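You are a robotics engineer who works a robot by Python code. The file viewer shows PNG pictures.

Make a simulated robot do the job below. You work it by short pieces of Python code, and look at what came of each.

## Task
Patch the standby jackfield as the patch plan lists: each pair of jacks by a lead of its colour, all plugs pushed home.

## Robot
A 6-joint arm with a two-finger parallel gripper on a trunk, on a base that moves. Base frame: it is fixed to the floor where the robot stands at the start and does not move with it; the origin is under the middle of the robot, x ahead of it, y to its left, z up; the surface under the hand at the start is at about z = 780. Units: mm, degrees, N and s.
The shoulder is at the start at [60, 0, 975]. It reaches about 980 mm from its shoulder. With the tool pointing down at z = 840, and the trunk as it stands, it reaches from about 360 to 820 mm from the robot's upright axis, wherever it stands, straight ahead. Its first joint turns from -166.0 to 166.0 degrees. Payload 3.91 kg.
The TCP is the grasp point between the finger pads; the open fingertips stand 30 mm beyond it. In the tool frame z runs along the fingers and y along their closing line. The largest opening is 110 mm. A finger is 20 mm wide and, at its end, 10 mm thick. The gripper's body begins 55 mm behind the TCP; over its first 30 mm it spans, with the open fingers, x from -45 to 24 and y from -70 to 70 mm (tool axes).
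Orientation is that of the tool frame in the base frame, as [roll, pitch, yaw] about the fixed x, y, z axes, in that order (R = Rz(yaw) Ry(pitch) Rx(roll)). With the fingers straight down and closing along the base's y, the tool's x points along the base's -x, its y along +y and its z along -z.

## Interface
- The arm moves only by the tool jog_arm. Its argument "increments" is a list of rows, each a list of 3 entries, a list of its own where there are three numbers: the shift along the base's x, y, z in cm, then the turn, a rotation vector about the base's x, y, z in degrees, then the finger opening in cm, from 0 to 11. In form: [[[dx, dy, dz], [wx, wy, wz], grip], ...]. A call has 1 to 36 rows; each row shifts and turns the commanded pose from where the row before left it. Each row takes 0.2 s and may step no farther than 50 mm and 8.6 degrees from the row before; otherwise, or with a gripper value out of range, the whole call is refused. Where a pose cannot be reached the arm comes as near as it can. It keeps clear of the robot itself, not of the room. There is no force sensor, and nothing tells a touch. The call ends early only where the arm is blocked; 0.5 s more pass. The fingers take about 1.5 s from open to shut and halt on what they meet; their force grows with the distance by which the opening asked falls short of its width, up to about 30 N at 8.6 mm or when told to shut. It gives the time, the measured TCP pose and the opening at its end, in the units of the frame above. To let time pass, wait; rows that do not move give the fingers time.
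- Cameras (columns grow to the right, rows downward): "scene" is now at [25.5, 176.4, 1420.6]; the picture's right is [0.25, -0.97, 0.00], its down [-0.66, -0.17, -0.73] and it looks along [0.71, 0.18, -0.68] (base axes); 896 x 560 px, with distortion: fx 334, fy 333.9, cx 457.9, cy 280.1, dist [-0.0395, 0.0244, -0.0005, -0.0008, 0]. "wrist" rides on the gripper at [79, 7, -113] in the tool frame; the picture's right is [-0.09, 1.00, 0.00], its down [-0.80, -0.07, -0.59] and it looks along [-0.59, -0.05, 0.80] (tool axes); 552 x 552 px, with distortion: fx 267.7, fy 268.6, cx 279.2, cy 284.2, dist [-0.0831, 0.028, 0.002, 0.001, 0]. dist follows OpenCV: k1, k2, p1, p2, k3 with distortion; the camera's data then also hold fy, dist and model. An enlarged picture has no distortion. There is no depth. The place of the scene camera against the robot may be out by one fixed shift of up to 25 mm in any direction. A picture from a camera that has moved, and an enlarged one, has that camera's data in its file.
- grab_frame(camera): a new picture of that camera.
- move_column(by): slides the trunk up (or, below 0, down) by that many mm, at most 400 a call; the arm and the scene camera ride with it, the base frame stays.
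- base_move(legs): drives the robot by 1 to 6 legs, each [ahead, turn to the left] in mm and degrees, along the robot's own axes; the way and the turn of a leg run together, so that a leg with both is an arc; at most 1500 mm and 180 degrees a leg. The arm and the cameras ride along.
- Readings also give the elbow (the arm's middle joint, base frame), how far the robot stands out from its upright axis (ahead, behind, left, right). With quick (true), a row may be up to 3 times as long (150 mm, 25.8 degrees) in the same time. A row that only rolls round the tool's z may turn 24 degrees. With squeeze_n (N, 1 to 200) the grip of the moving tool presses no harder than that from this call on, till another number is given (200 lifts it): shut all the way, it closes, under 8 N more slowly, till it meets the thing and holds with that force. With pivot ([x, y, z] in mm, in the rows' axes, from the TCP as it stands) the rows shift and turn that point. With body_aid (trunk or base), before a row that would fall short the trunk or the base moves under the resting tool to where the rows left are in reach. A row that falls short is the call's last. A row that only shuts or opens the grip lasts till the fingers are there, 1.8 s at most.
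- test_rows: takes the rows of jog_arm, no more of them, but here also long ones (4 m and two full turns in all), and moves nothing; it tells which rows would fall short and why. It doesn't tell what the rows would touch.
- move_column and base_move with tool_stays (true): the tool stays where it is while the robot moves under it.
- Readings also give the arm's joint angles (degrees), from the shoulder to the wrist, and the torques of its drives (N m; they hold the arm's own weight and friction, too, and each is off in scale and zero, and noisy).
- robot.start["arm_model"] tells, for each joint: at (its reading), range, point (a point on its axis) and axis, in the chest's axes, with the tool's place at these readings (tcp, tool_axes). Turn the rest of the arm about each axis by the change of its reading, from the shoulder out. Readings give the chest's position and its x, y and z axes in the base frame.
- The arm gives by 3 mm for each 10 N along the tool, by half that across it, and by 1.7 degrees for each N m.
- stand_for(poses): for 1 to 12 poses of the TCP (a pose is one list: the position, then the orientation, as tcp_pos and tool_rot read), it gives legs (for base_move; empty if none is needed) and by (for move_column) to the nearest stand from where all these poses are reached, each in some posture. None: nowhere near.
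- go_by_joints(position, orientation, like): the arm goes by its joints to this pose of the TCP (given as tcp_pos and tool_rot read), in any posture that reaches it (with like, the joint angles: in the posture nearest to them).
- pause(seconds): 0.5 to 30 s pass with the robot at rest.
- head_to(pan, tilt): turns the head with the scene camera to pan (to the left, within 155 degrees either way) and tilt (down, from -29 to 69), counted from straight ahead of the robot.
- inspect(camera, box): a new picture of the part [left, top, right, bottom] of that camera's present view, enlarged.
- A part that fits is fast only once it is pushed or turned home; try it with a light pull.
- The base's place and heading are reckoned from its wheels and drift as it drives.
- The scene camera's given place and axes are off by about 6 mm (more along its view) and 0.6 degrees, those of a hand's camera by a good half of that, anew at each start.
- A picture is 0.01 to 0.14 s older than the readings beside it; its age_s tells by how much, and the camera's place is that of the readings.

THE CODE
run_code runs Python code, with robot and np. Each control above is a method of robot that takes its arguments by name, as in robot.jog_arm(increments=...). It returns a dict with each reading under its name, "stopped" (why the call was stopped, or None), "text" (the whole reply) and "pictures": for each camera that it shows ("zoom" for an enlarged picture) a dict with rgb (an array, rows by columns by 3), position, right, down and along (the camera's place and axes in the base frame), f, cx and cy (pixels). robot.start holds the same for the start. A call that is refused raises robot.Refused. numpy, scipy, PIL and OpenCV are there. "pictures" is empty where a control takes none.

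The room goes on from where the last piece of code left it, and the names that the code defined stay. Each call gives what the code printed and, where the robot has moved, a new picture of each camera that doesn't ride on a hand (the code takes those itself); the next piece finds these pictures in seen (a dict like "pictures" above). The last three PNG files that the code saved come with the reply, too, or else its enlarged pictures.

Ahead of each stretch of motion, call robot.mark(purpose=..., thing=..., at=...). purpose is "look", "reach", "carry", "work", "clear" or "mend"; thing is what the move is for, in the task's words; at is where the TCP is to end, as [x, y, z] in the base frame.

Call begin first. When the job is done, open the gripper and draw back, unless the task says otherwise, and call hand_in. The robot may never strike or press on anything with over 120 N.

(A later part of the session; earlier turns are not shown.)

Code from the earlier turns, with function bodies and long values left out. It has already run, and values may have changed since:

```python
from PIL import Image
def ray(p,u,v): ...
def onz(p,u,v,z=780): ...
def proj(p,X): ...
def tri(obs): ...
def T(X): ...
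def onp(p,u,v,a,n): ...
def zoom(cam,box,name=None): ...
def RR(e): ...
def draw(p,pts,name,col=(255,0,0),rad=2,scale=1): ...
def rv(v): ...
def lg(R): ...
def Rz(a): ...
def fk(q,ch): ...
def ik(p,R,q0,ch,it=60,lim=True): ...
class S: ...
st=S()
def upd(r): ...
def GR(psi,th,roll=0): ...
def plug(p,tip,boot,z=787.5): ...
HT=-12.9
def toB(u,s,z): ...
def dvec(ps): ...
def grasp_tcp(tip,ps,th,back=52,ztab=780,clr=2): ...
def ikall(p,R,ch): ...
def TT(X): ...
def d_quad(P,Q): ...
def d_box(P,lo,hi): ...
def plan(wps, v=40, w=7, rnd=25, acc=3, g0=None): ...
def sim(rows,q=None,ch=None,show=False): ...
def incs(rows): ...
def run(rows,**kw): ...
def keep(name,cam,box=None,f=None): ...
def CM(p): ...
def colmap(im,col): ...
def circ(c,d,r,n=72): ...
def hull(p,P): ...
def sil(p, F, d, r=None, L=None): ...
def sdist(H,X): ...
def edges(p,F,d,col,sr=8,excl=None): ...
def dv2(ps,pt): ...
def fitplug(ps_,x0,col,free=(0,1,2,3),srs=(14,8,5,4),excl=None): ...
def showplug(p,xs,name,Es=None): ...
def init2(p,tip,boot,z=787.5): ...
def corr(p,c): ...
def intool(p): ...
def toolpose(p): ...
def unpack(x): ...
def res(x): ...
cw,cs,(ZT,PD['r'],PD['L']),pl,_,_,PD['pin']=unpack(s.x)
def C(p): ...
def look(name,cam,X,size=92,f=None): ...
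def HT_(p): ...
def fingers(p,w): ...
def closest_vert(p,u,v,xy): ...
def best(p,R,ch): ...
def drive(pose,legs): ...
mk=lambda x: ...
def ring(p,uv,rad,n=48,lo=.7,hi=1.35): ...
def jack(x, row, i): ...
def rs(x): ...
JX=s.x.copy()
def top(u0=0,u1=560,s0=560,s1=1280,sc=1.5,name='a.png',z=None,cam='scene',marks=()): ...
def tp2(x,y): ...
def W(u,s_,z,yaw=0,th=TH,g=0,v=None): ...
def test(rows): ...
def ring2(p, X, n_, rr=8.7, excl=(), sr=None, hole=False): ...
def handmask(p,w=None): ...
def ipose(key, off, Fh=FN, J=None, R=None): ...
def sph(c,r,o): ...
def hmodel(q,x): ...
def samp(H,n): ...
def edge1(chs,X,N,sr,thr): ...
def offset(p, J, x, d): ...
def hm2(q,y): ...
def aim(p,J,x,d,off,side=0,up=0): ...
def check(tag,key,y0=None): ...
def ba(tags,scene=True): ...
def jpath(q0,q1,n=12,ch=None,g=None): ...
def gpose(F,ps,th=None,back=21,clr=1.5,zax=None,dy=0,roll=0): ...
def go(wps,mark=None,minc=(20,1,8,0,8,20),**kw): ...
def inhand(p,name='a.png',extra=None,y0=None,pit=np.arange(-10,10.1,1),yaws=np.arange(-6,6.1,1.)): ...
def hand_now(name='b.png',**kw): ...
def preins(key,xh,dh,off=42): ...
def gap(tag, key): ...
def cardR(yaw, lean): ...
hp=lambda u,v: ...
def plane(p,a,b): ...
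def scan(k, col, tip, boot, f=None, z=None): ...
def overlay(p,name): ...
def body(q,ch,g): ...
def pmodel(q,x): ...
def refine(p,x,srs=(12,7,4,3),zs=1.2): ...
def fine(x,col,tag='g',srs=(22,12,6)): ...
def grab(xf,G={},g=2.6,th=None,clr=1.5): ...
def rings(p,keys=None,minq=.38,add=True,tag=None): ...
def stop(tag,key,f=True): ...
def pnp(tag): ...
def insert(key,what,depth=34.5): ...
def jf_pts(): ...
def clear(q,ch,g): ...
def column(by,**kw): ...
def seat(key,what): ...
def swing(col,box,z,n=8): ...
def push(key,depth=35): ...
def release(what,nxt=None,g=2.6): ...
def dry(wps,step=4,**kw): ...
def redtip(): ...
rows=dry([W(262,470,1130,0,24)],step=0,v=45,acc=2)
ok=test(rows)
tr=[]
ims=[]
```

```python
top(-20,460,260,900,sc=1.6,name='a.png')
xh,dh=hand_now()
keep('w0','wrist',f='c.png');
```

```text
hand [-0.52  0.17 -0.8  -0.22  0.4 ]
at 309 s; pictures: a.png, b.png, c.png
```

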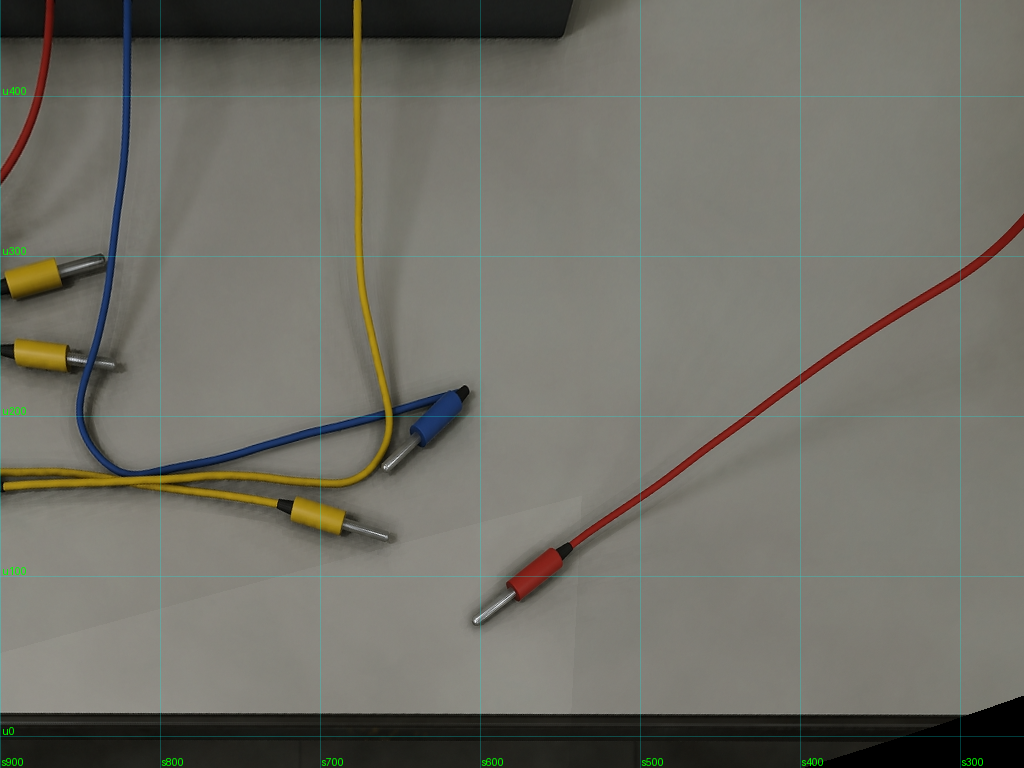

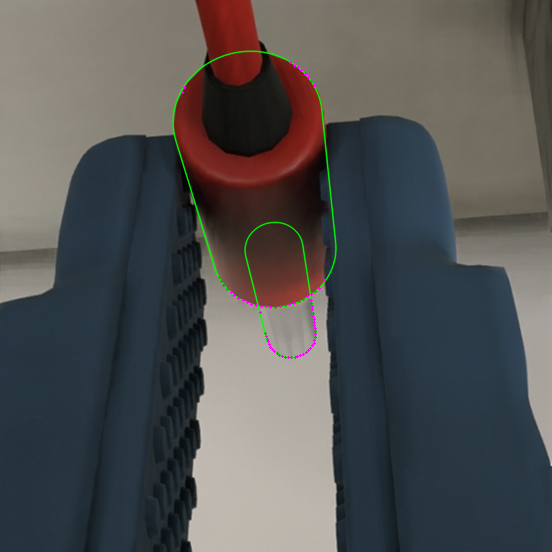

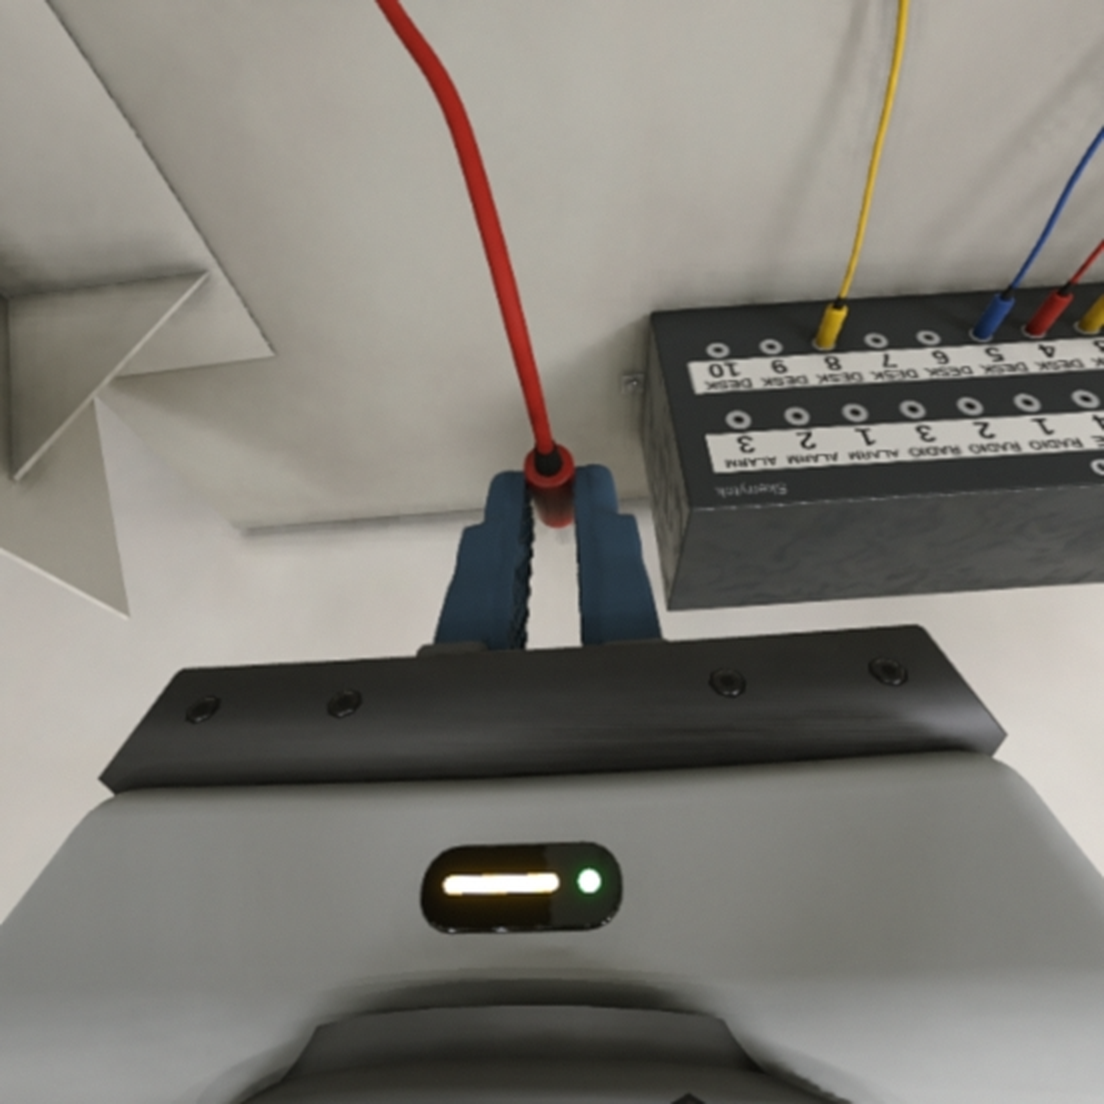

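```python
x=scan('r3','r',(70,605),(117,545),'b.png')
gp,gR=gpose(x[:3],x[3]);q=best(gp,gR,st.ch);print(q,clear(q,st.ch,2.8))
print([(j.get('range')) for j in robot.start['arm_model']['joints']] if isinstance(robot.start['arm_model'],dict) and 'joints' in robot.start['arm_model'] else robot.start['arm_model'])
p_,R_=preins(('L',7),xh,dh)
w2=[W(300,520,1010,0,32),W(305,660,925,0,38),(p_+[0,0,22]-dvec(HT)*10,R_,0,24),(p_,R_,0,20)]
rows=dry(w2,step=2);test(rows)
```

```text
r3 [ 89.9 578.6 788.5] 128.3 m 0.75 101
[  16.26   14.18  137.56   24.48   62.59 -161.43] [245.84 285.94 209.47   3.28  52.84 463.18]
{'at': [-49.96, -2.96, 0.0, 95.21, 0.0, 87.75, 49.95], 'range': [[-164.0, 164.0], [-84.0, 118.0], [0.0, 0.0], [2.0, 147.0], [-164.0, 164.0], [-115.0, 115.0], [-172.0, 172.0]], 'point': [[60.0, 0.0, -159.8], [60.0, 0.0, 0.2], [56.0, -4.8, 120.0], [71.0, 13.0, 401.6], [148.0, 104.7, 434.7], [309.8, 297.2, 424.9], [309.8, 297.2, 354.9]], 'axis': [[0.0, 0.0, -1.0], [-0.7656, 0.6434, 0.0], [0.0, 0.0, 0.0], [-0.7656, 0.6434, 0.0], [0.6429, 0.765, -0.0391], [-0.7656, 0.6434, -0.0001], [0.0001, 0.0001, -1.0]], 'slides': [False, False, False, False, False, False, False], 'tcp': [309.8, 297.2, 219.9], 'tool_axes': [[-1.0, 0.0, -0.0001], [0.0, 1.0, 0.0001], [0.0001, 0.0001, -1.0]]}
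rows 14 ikerr 0.0 maxdq 19.5 min|j6| 17.4 clear [272.  77. 101.  56. 106. 347.] at [ 0 13 13 13 13 13] endq [-26.  13. 127. -71.  18.  93.]
0 [ 265.  474. 1120.] [ 13. -11. 107.   6.  61. -14.] 0.0
2 [ 282.  497. 1066.] [  9. -10. 115.   5.  47. -11.] 0.0
4 [ 300.  536. 1003.] [  3.  -8. 124.   1.  31.  -2.] 0.0
6 [303. 602. 960.] [ -9.  -4. 129. -16.  21.  24.] 0.0
8 [307. 661. 925.] [-19.   1. 131. -44.  17.  59.] 0.0
10 [316. 700. 901.] [-24.   6. 129. -58.  18.  77.] 0.0
12 [328. 723. 873.] [-26.  12. 127. -68.  18.  90.] 0.0
every row is in reach ...
at 309 s; pictures: scene, b.png
```

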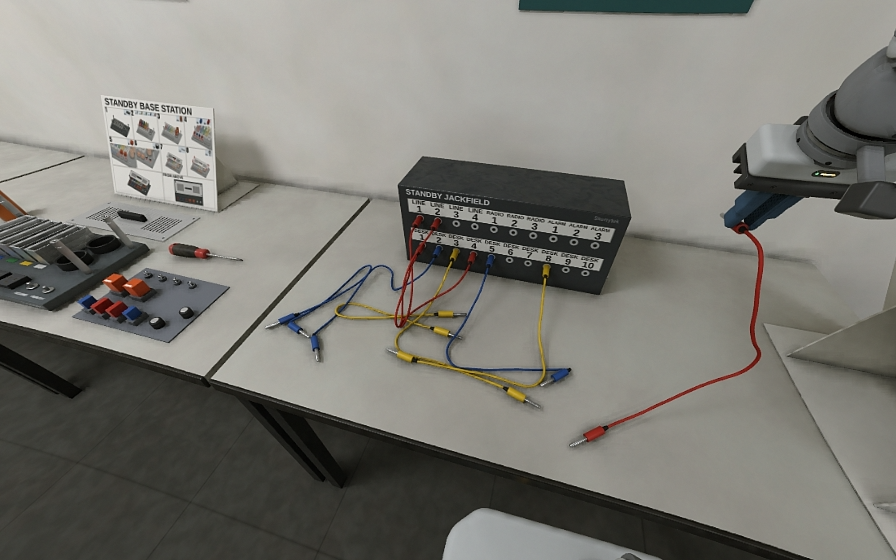

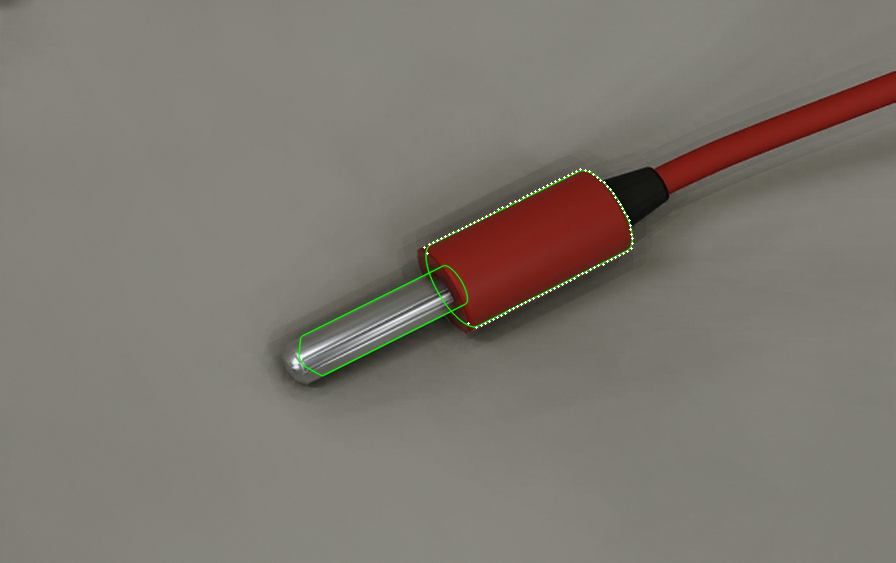

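```python
w2=[W(300,520,1010,0,32),W(305,660,925,0,38,v=32),(p_+[0,0,22]-dvec(HT)*10,R_,0,24),(p_,R_,0,20)]
r=go(w2,('carry','red lead to DESK 7',ipose(('L',7),-29.5)[0]))
if r: check('L7a',('L',7))
```

```text
rows 15 ikerr 0.0 maxdq 16.1 min|j6| 17.4 clear [272.  77. 101.  56. 106. 347.] at [ 0 14 14 14 14 14] endq [-26.  13. 127. -71.  18.  93.]
every row is in reach ... 
t 312.9 tcp [732.6 613.1 865.3] err [-0.36  1.62 -0.63] [0.04, 0.18, -0.2] w 12.5 q [-26.7  12.8 126.8 -70.1  18.1  92.6] chz 903.9
pnp [ 0.28 -1.06  1.49  0.05 -0.01  0.04] 0.07 3 hand [-1.06  0.2  -0.32  0.06  0.25] tip off [-43.76   0.95   0.09] dir [-0.29 -0.44]
at 313 s; pictures: scene, a.png
```

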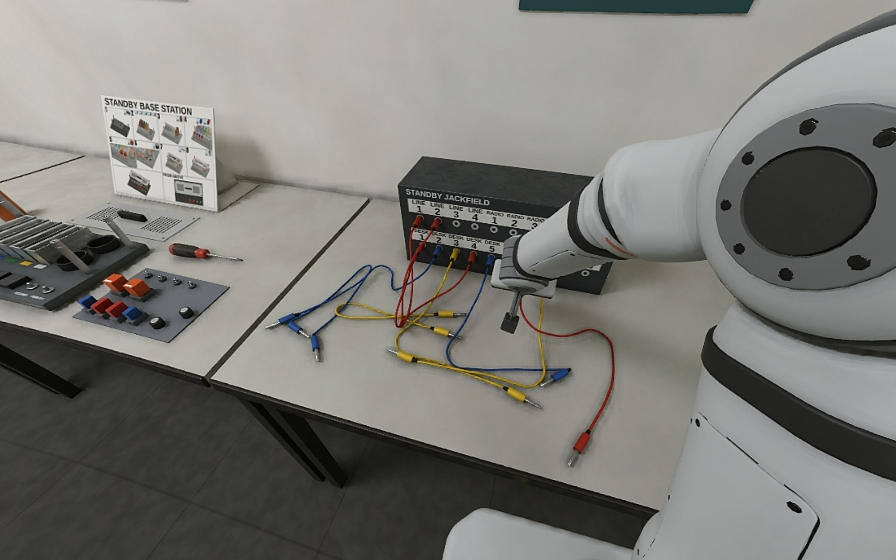

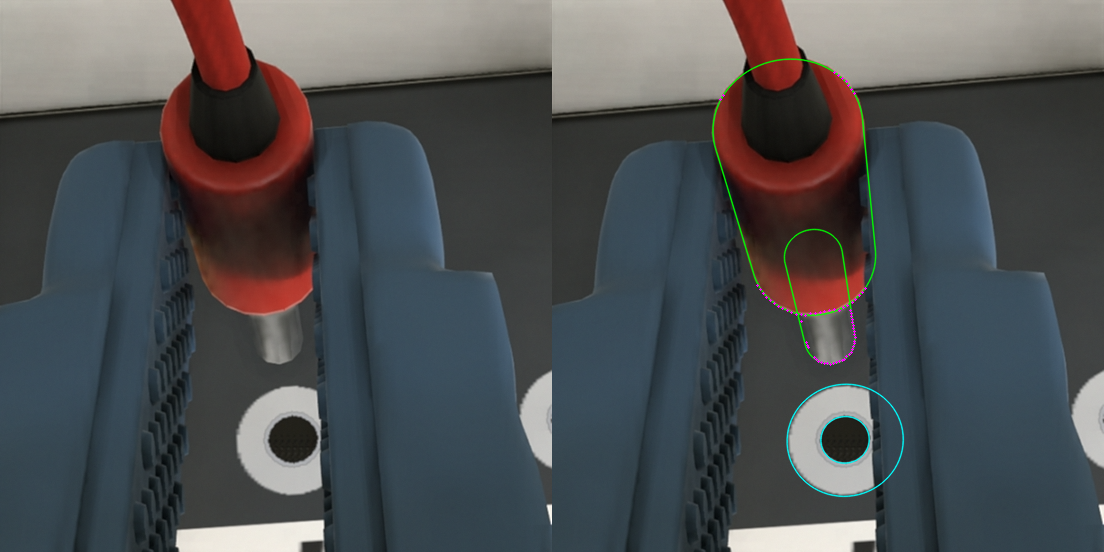

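```python
ok=seat(('L',7),'red plug in DESK 7')
keep('w0','wrist',f='b.png')
top(-20,460,260,900,sc=1.6,name='c.png');
```

```text
t 314.4 tcp [770.5 601.2 865.2] err [-1.2   0.03 -0.17] [0.13, 0.2, -0.53] w 12.5 q [-23.8  16.8 121.1 -66.5  16.9  86.6] chz 903.9
pnp [-0.14 -0.63 -0.06  0.18 -0.04 -0.06] 0.12 4 hand [-1.12  0.17 -0.47 -0.11  0.31] tip off [-2.77 -1.7  -0.46] dir [-0.33  0.21]
stopped None lag 8.0 F 33.7 2.2 -20.9 gap 0.61 3 w 12.3
released, gap (np.float64(-0.011668804518642686), 3)
at 317 s; pictures: scene, a.png, b.png, c.png
```

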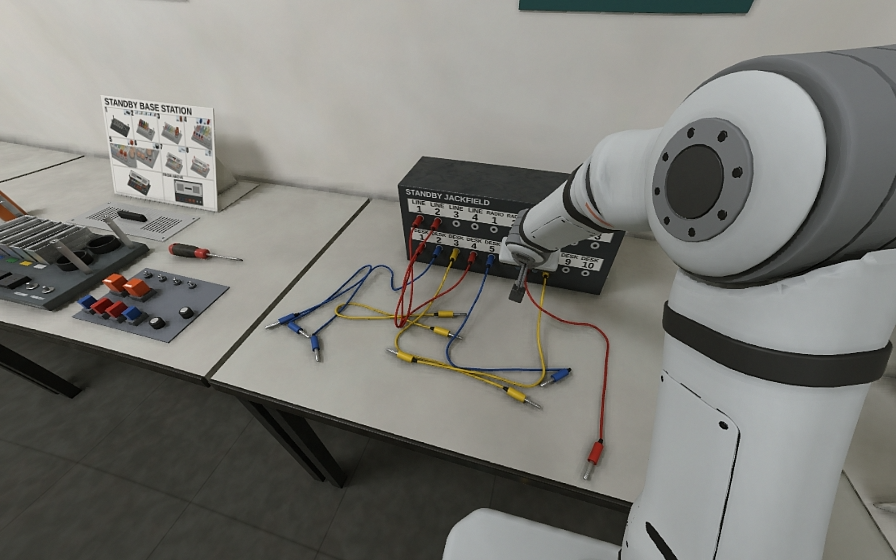

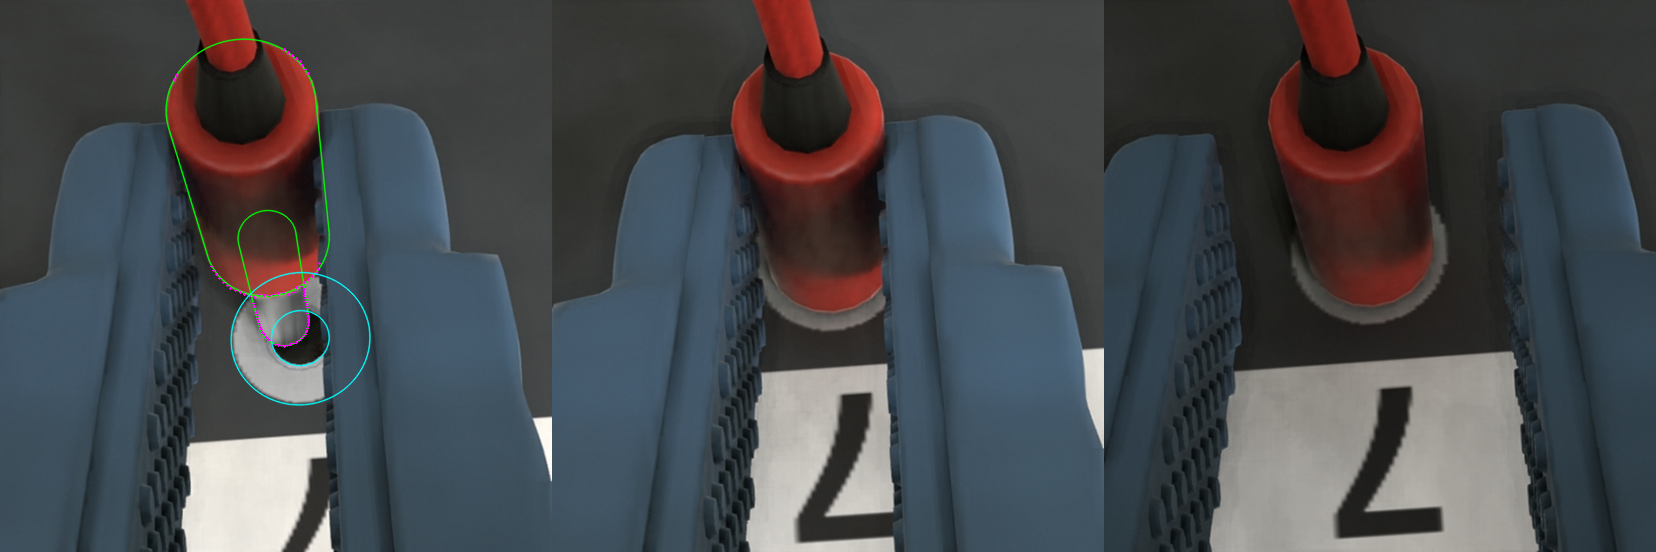

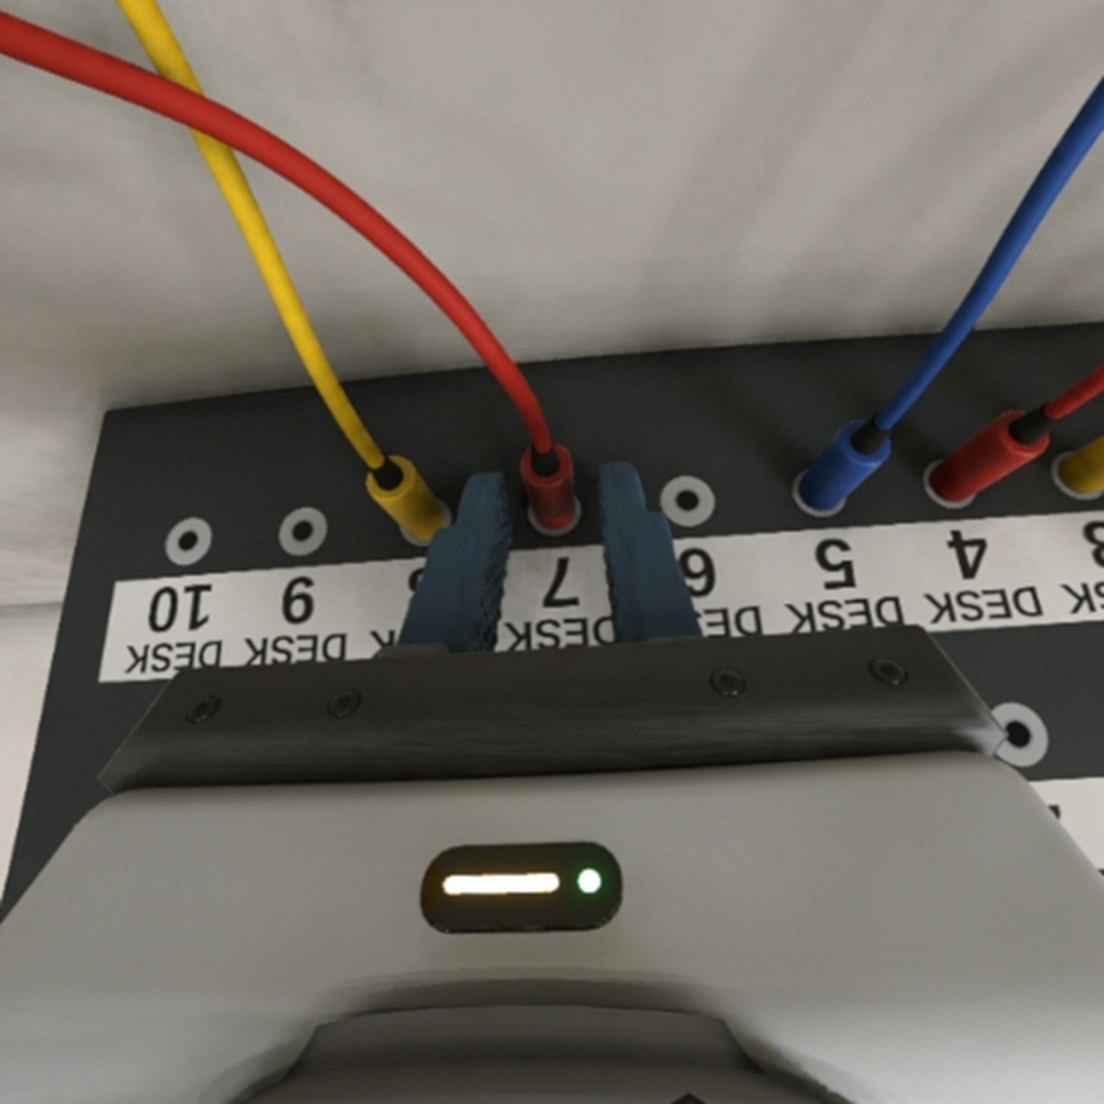

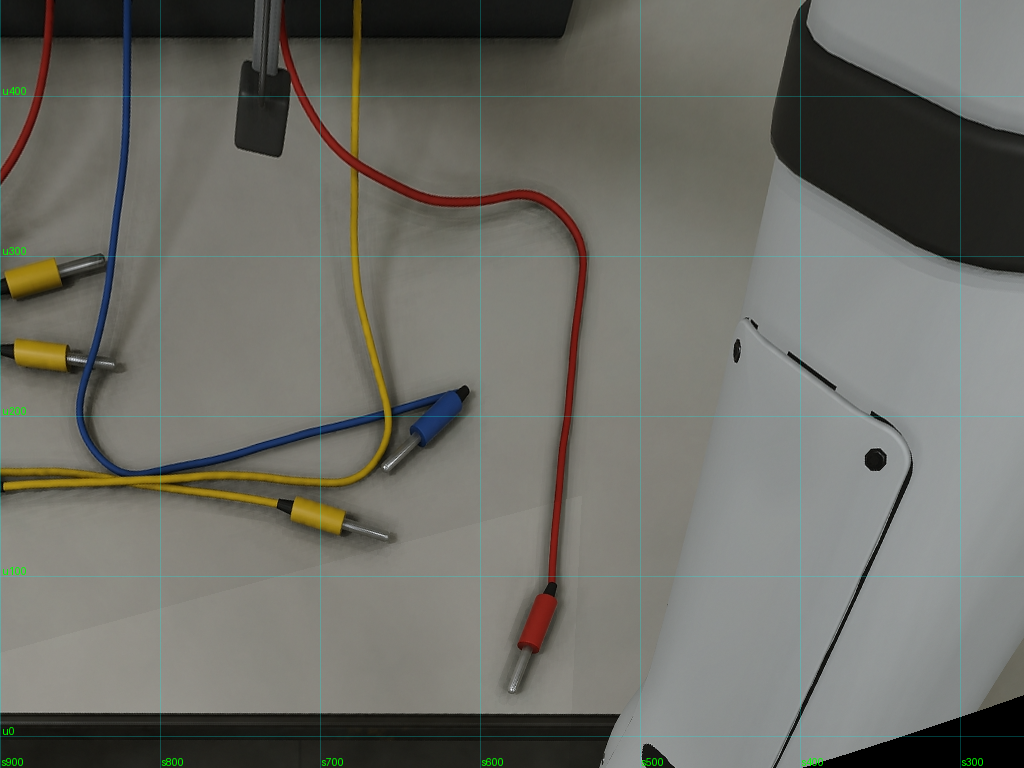

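```python
x=scan('r3','r',(27,580),(95,555),'b.png')
for dy,ro,th in((0,0,38),(2,-2.5,38),(-2,2.5,38),(0,0,34),(0,0,42)):
    gp,gR=gpose(x[:3],x[3],th=th,dy=dy,roll=ro);q=best(gp,gR,st.ch);print(dy,ro,th,q.round(1),clear(q,st.ch,2.8).round(0))
print(st.q)
```

```text
r3 [ 54.3 570.6 788.5] 158.7 m 0.86 104
0 0 38 [   6.3   14.5  137.1   10.9   65.7 -171.6] [298. 318. 182.   3.  53. 450.]
2 -2.5 38 [   6.8   14.3  137.2   11.4   65.8 -175.3] [295. 319. 184.   3.  53. 451.]
-2 2.5 38 [   5.7   14.5  136.9   10.5   66.  -167.8] [301. 317. 180.   3.  54. 448.]
0 0 34 [   5.6   11.8  138.9   10.6   62.6 -170.7] [303. 321. 194.   3.  63. 462.]
0 0 42 [   6.9   17.1  135.3   11.2   68.9 -172.3] [294. 315. 171.   3.  42. 438.]
[-22.3  20.  115.8 -59.2  16.7  77.4]
at 317 s; pictures: b.png
```

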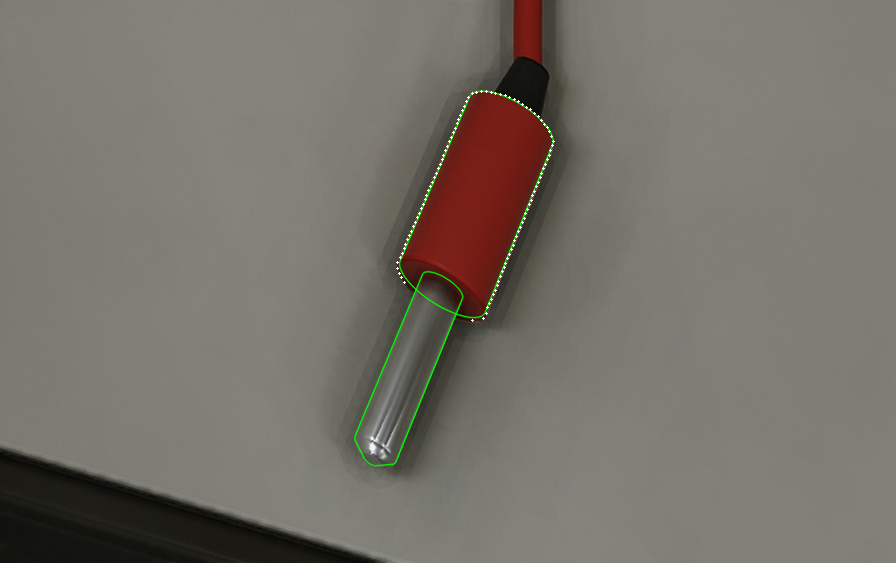

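```python
top(80,460,780,1280,sc=2.6,name='a.png')
look('z1','scene',toB(370,1105,ZT+4),40,'b.png');look('z2','scene',toB(235,1110,ZT+4),44,'c.png');
```

```text
at 317 s; pictures: a.png, b.png, c.png
```

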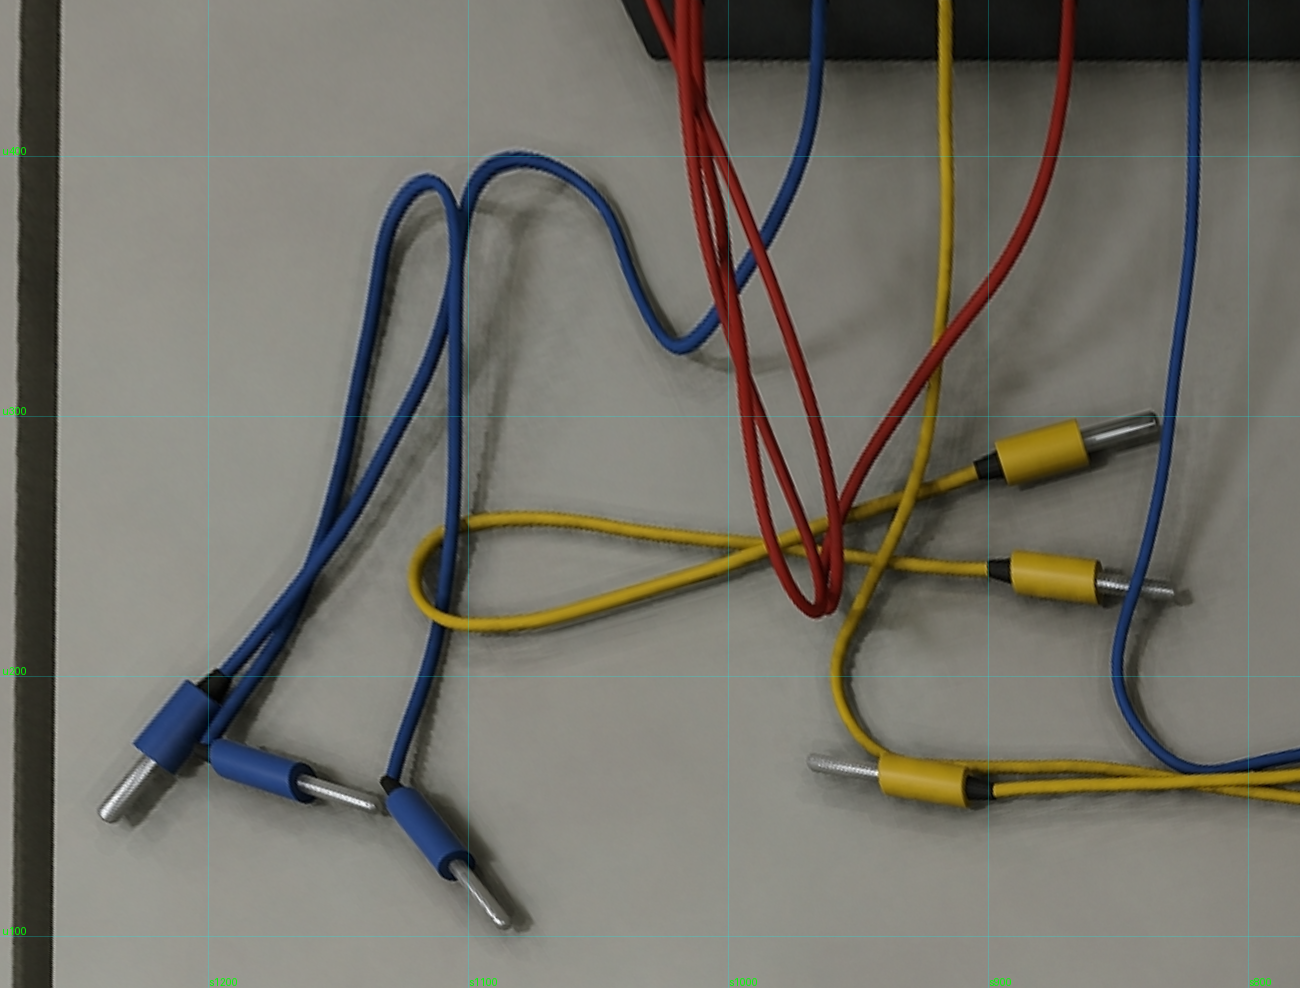

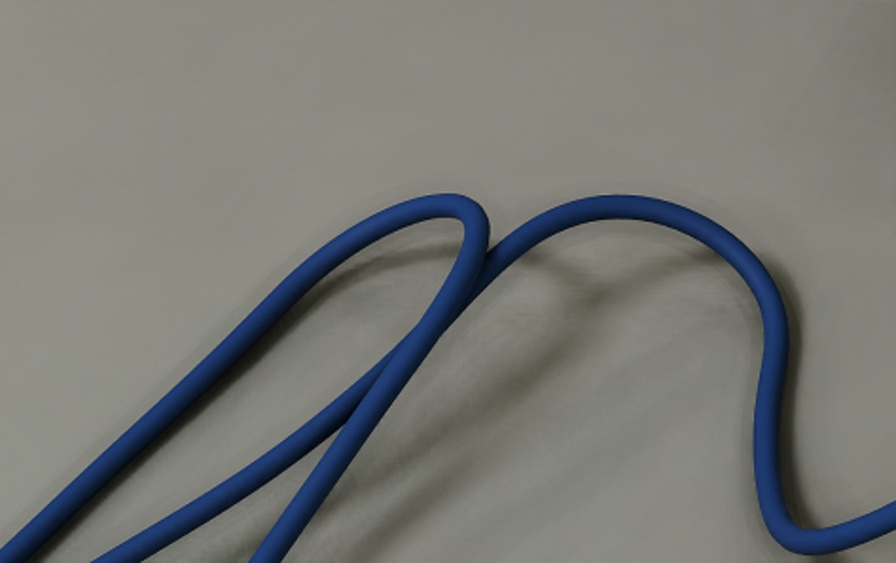

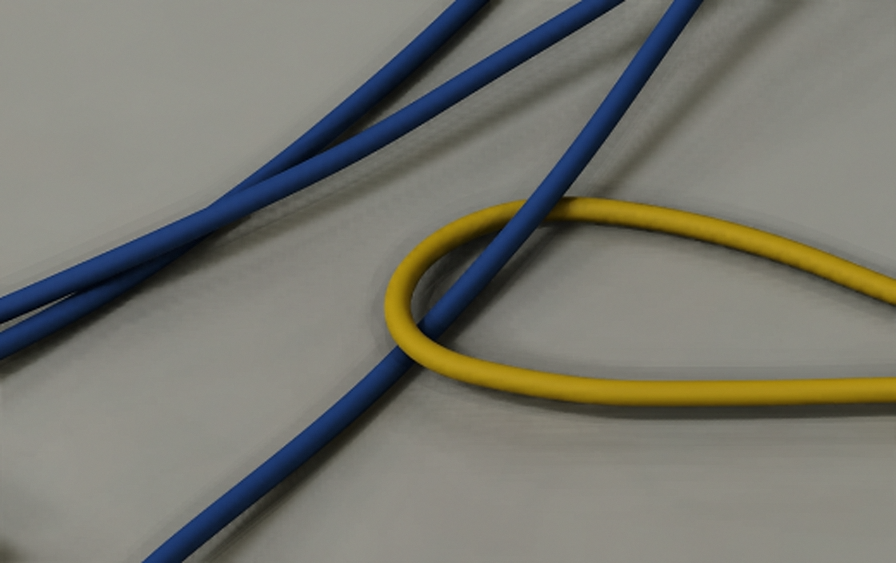

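```python
G=dict(dy=-1.5,roll=2.5)
gp,gR=gpose(x[:3],x[3],**G);n=dvec(JX[3])
wps=[(st.cp+[0,0,24]-n*10,st.cR,2.6,18),W(320,715,945,12,34,2.8),W(230,665,950,55,30,2.8),W(140,600,915,112,34,2.8),(gp+[0,0,58],gR,2.8,24),(gp+[0,0,30],gR,2.8,16)]
rows=dry(wps,step=2,w=7.5);test(rows)
```

```text
rows 31 ikerr 0.0 maxdq 21.8 min|j6| 16.7 clear [276.  11.  35.  33.  84. 281.] at [19  0  0 30 30  0] endq [   6.   10.  136.   10.   71. -167.]
0 [397. 725. 876.] [-22.  19. 116. -56.  17.  73.] 0.0
2 [370. 722. 907.] [-22.  12. 119. -41.  18.  55.] 0.0
4 [317. 712. 943.] [-20.   3. 124. -12.  20.  17.] 0.0
6 [284. 695. 947.] [-15.  -2. 128.  16.  23. -26.] 0.0
8 [253. 678. 949.] [-10.  -5. 130.  31.  32. -57.] 0.0
10 [225. 661. 947.] [ -4.  -7. 132.  37.  42. -79.] 0.0
12 [201. 644. 939.] [  2.  -6. 133.  40.  51. -99.] 0.0
14 [178. 627. 930.] [   6.   -4.  133.   38.   60. -115.] 0.0
16 [155. 611. 921.] [   9.   -2.  133.   34.   67. -129.] 0.0
18 [138. 598. 913.] [  10.   -0.  133.   30.   71. -139.] 0.0
20 [126. 590. 904.] [  10.    1.  133.   26.   73. -145.] 0.0
22 [115. 582. 896.] [   9.    3.  133.   22.   75. -151.] 0.0
24 [104. 575. 888.] [   8.    5.  133.   18.   76. -156.] 0.0
26 [ 94. 567. 879.] [   7.    6.  133.   13.   76. -162.] 0.0
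28 [ 86. 561. 862.] [   6.    8.  135.   11.   74. -166.] 0.0
30 [ 84. 560. 844.] [   6.   10.  136.   10.   71. -167.] 0.0
every row is in reach ...
at 317 s; pictures: scene
```

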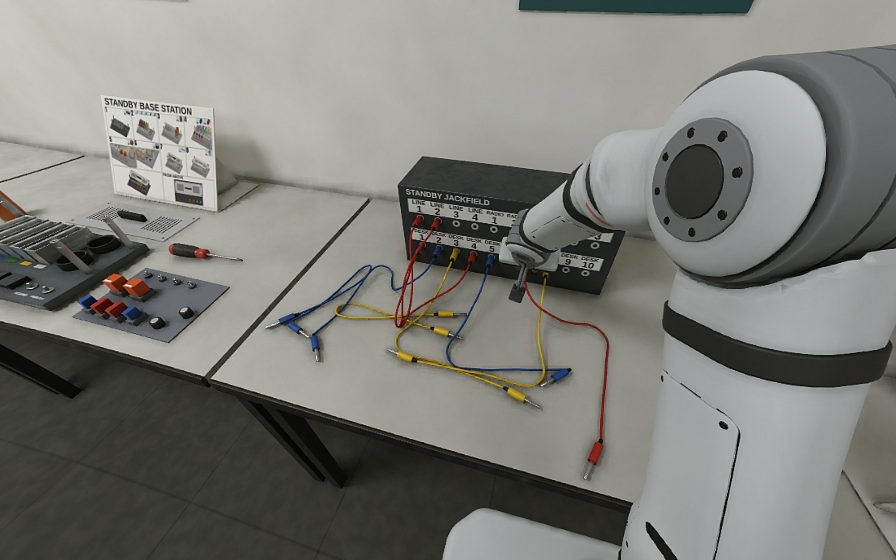

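```python
wps=[(st.cp+[0,0,24]-n*10,st.cR,2.6,18),W(320,715,950,12,32,2.8,32),W(230,665,950,55,30,2.8),W(140,600,910,118,34,2.8),(gp+[0,0,50],gR,2.8,30),(gp+[0,0,30],gR,2.8,16)]
r=go(wps,('reach','free plug of the red lead',gp),w=7.8)
if r: xf=fine(x,'r')
```

```text
rows 28 ikerr 0.0 maxdq 20.4 min|j6| 16.7 clear [281.  11.  35.  33.  84. 281.] at [19  0  0 27 27  0] endq [   6.   10.  136.   10.   71. -167.]
every row is in reach ... 
t 323.3 tcp [453.7 506.  842. ] err [-1.31  0.87 -1.74] [0.13, -0.18, -0.22] w 27.6 q [   5.6   10.1  136.    10.1   71.1 -167.2] chz 903.8
plug [ 53.08 572.67 789.86] 158.6 pitch -0.4 shift [-0.7   2.25  1.36 -0.11 -0.43] track [-2.7   2.25  0.62]
at 323 s; pictures: scene, a.png
```

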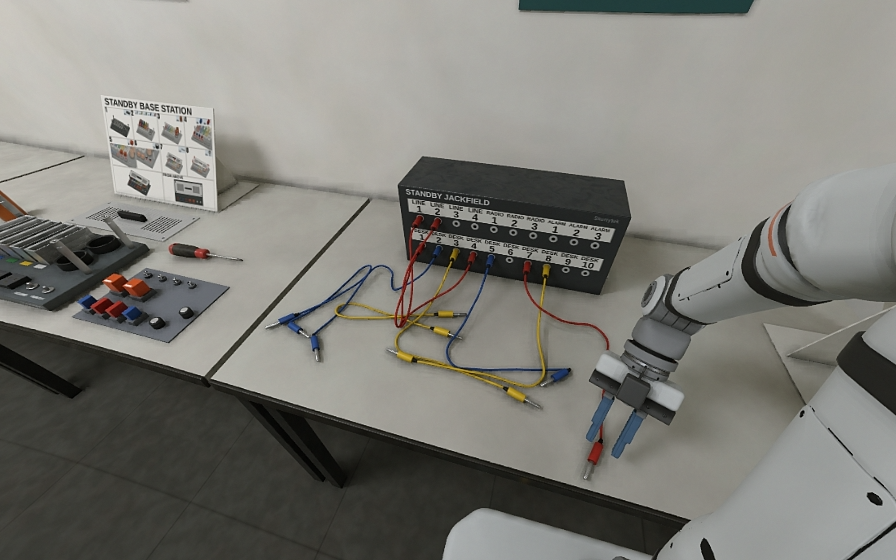

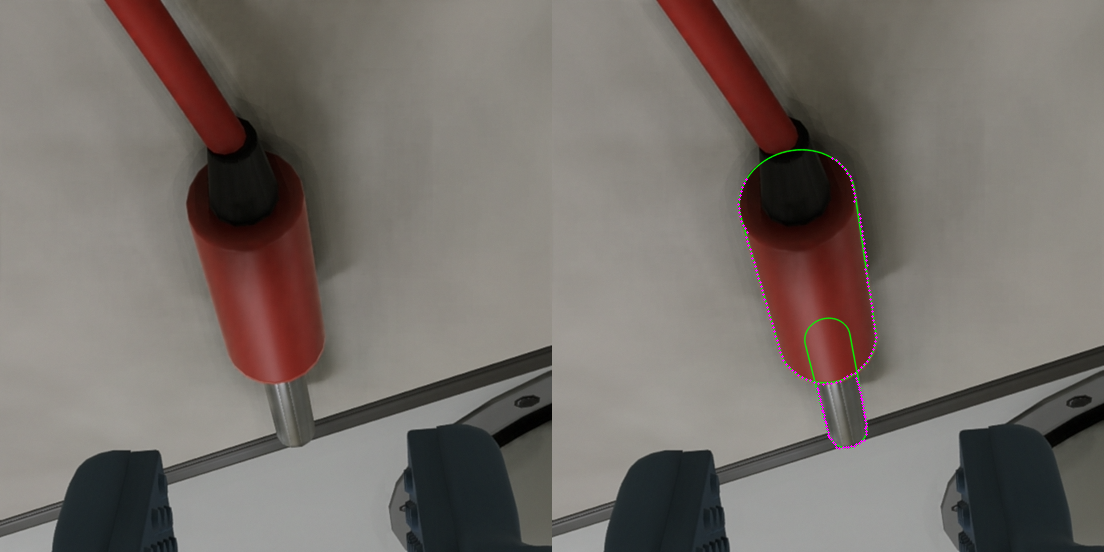

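```python
xh,dh=grab(xf,dict(dy=-.5,roll=2.5))
p_,R_=preins(('U',4),xh,dh);print(T(p_))
wps=[(st.cp+[0,0,36],st.cR,0,22),W(140,605,915,118,34),W(215,690,965,58,30),W(275,800,975,12,34),(p_+[0,0,16]-dvec(HT)*14,R_,0,24),(p_,R_,0,20)]
rows=dry(wps,step=2,w=7.8)
```

```text
t 325.3 tcp [456.7 505.6 813.7] err [-0.38  0.34 -0.48] [0.2, -0.22, 0.03] w 12.3 q [   5.3   14.6  136.7   10.    66.2 -168.5] chz 903.8
hand [-0.76  0.17  0.02  0.63 -0.3 ]
[331.62 854.83 943.01]
rows 27 ikerr 0.0 maxdq 22.5 min|j6| 25.8 clear [286.  77. 103.  14.  64. 347.] at [ 6 26 26  0  0 26] endq [-41.  15. 109. -47.  34.  77.]
0 [ 87. 561. 824.] [   5.   13.  136.   10.   68. -168.] 0.0
2 [ 92. 566. 855.] [   6.    9.  134.   12.   73. -164.] 0.0
4 [111. 581. 880.] [   7.    6.  133.   19.   74. -156.] 0.0
6 [131. 598. 904.] [   8.    2.  132.   26.   73. -145.] 0.0
8 [151. 617. 922.] [   7.   -1.  132.   32.   69. -132.] 0.0
10 [169. 638. 935.] [   4.   -4.  132.   37.   63. -117.] 0.0
12 [188. 660. 947.] [  -1.   -7.  132.   39.   55. -100.] 0.0
14 [207. 681. 959.] [ -7.  -9. 131.  36.  45. -80.] 0.0
16 [226. 711. 967.] [-15.  -8. 130.  29.  35. -53.] 0.0
18 [246. 746. 970.] [-24.  -6. 128.  10.  27. -17.] 0.0
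20 [266. 782. 973.] [-32.  -1. 123. -18.  27.  28.] 0.0
22 [287. 815. 970.] [-38.   4. 117. -34.  31.  55.] 0.0
24 [314. 844. 957.] [-40.  11. 112. -44.  34.  71.] 0.0
26 [332. 855. 943.] [-41.  15. 109. -47.  34.  77.] 0.0
at 325 s; pictures: scene, b.png
```

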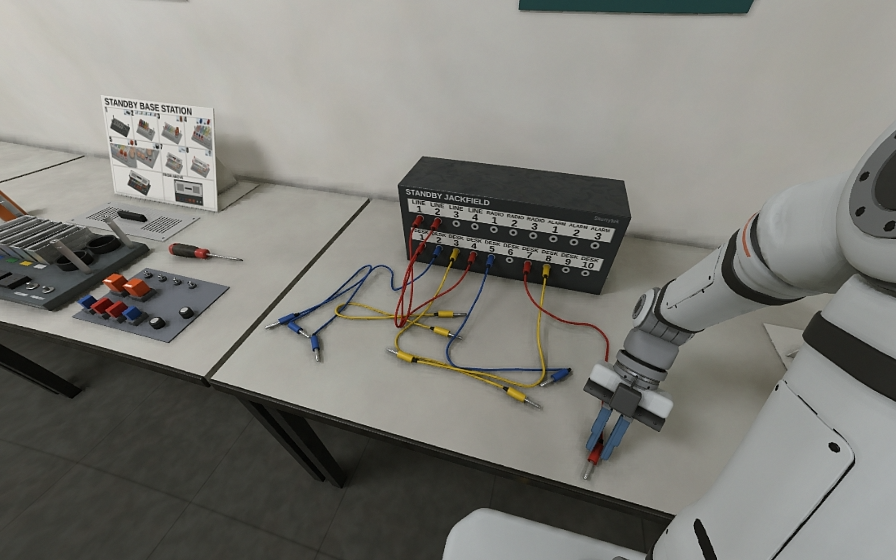

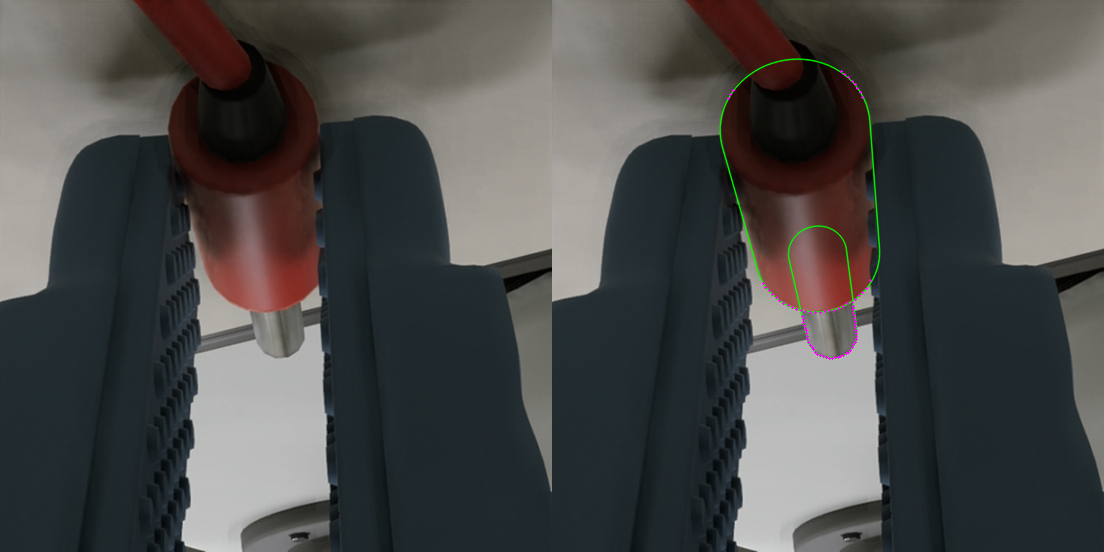

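```python
wps=[(st.cp+[0,0,36],st.cR,0,22),W(135,590,990,125,32),W(215,670,1075,62,24),W(270,800,1040,14,30),(p_+[0,0,20]-dvec(HT)*14,R_,0,24),(p_,R_,0,20)]
rows=dry(wps,step=3,w=7.5)
r=go(wps,('carry','red lead to LINE 4',ipose(('U',4),-29.5)[0]),w=7.5)
if r: check('U4a',('U',4))
```

```text
rows 29 ikerr 0.0 maxdq 15.3 min|j6| 34.4 clear [284.  77. 103.  14.  65. 347.] at [ 6 28 28  0  0 28] endq [-41.  15. 109. -47.  34.  77.]
0 [ 87. 561. 825.] [   5.   13.  136.   10.   68. -168.] 0.0
3 [102. 570. 896.] [   7.    4.  132.   14.   78. -159.] 0.0
6 [134. 590. 982.] [   8.   -5.  124.   23.   84. -140.] 0.0
9 [ 162.  617. 1018.] [   5.   -9.  121.   28.   79. -116.] 0.0
12 [ 189.  644. 1048.] [ -0. -11. 118.  28.  71. -89.] 0.0
15 [ 217.  676. 1071.] [ -9. -12. 115.  21.  62. -57.] 0.0
18 [ 242.  733. 1058.] [-22.  -9. 115.   9.  48. -20.] 0.0
21 [ 267.  791. 1040.] [-34.  -3. 112. -13.  43.  24.] 0.0
24 [ 295.  828. 1000.] [-39.   5. 111. -31.  38.  53.] 0.0
27 [327. 853. 951.] [-41.  14. 110. -46.  35.  75.] 0.0
rows 29 ikerr 0.0 maxdq 15.3 min|j6| 34.4 clear [284.  77. 103.  14.  65. 347.] at [ 6 28 28  0  0 28] endq [-41.  15. 109. -47.  34.  77.]
every row is in reach ... 
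t 331.6 tcp [761.7 737.5 943.6] err [-0.4   0.33  0.59] [-0.01, -0.06, -0.3] w 12.1 q [-40.8  14.7 109.7 -47.5  34.6  77.3] chz 903.8
pnp [-0.48 -0.07  0.2   0.18 -0.09  0.1 ] 0.42 13 hand [-1.05  0.2  -0.07  0.62  0.21] tip off [-43.85   0.48  -0.12] dir [0.26 0.02]
at 332 s; pictures: scene, a.png
```

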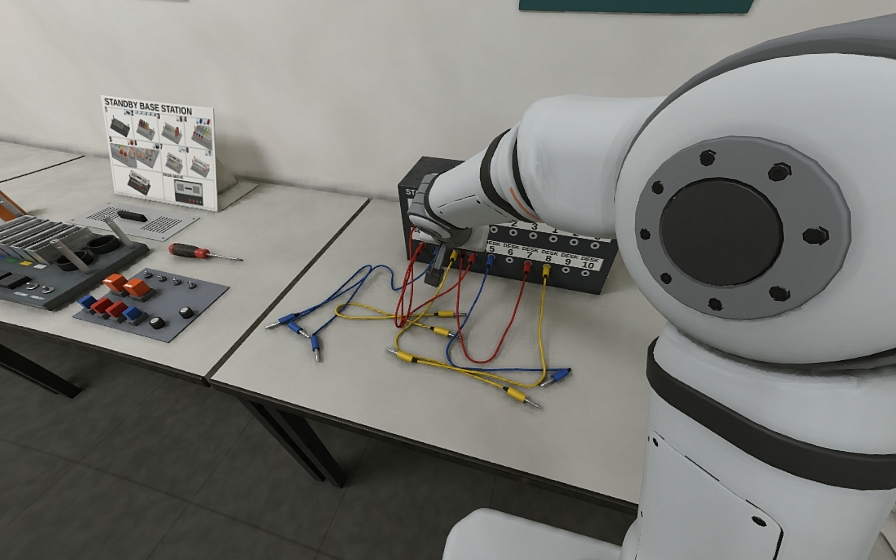

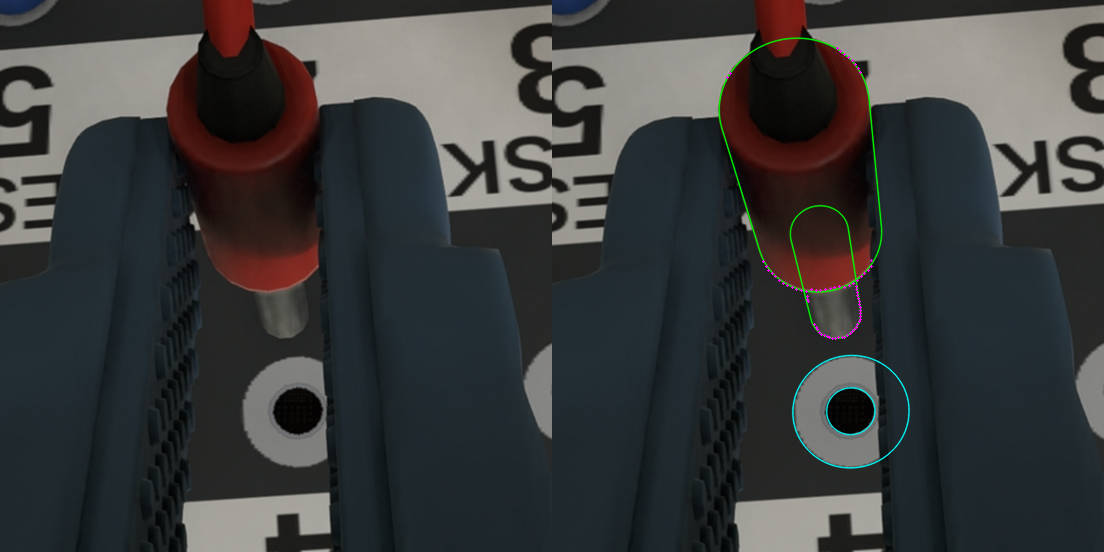

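```python
ok=seat(('U',4),'red plug in LINE 4')
keep('w0','wrist',f='b.png')
top(60,460,700,1280,sc=2.2,name='c.png');
```

```text
t 333.1 tcp [801.  727.2 942.1] err [-0.35 -0.62 -1.05] [0.18, 0.08, 0.08] w 12.1 q [-37.5  18.6 104.  -44.6  33.9  71.6] chz 903.8
pnp [ 0.51  0.7  -0.51  0.08  0.    0.01] 0.36 7 hand [-0.91  0.1  -0.26  0.51  0.26] tip off [-2.87 -0.25 -0.61] dir [0.33 0.03]
stopped None lag 7.7 F 27.0 2.6 -8.5 gap -0.03 6 w 12.3
released, gap (np.float64(-0.07730630578512232), 5)
at 336 s; pictures: scene, a.png, b.png, c.png
```

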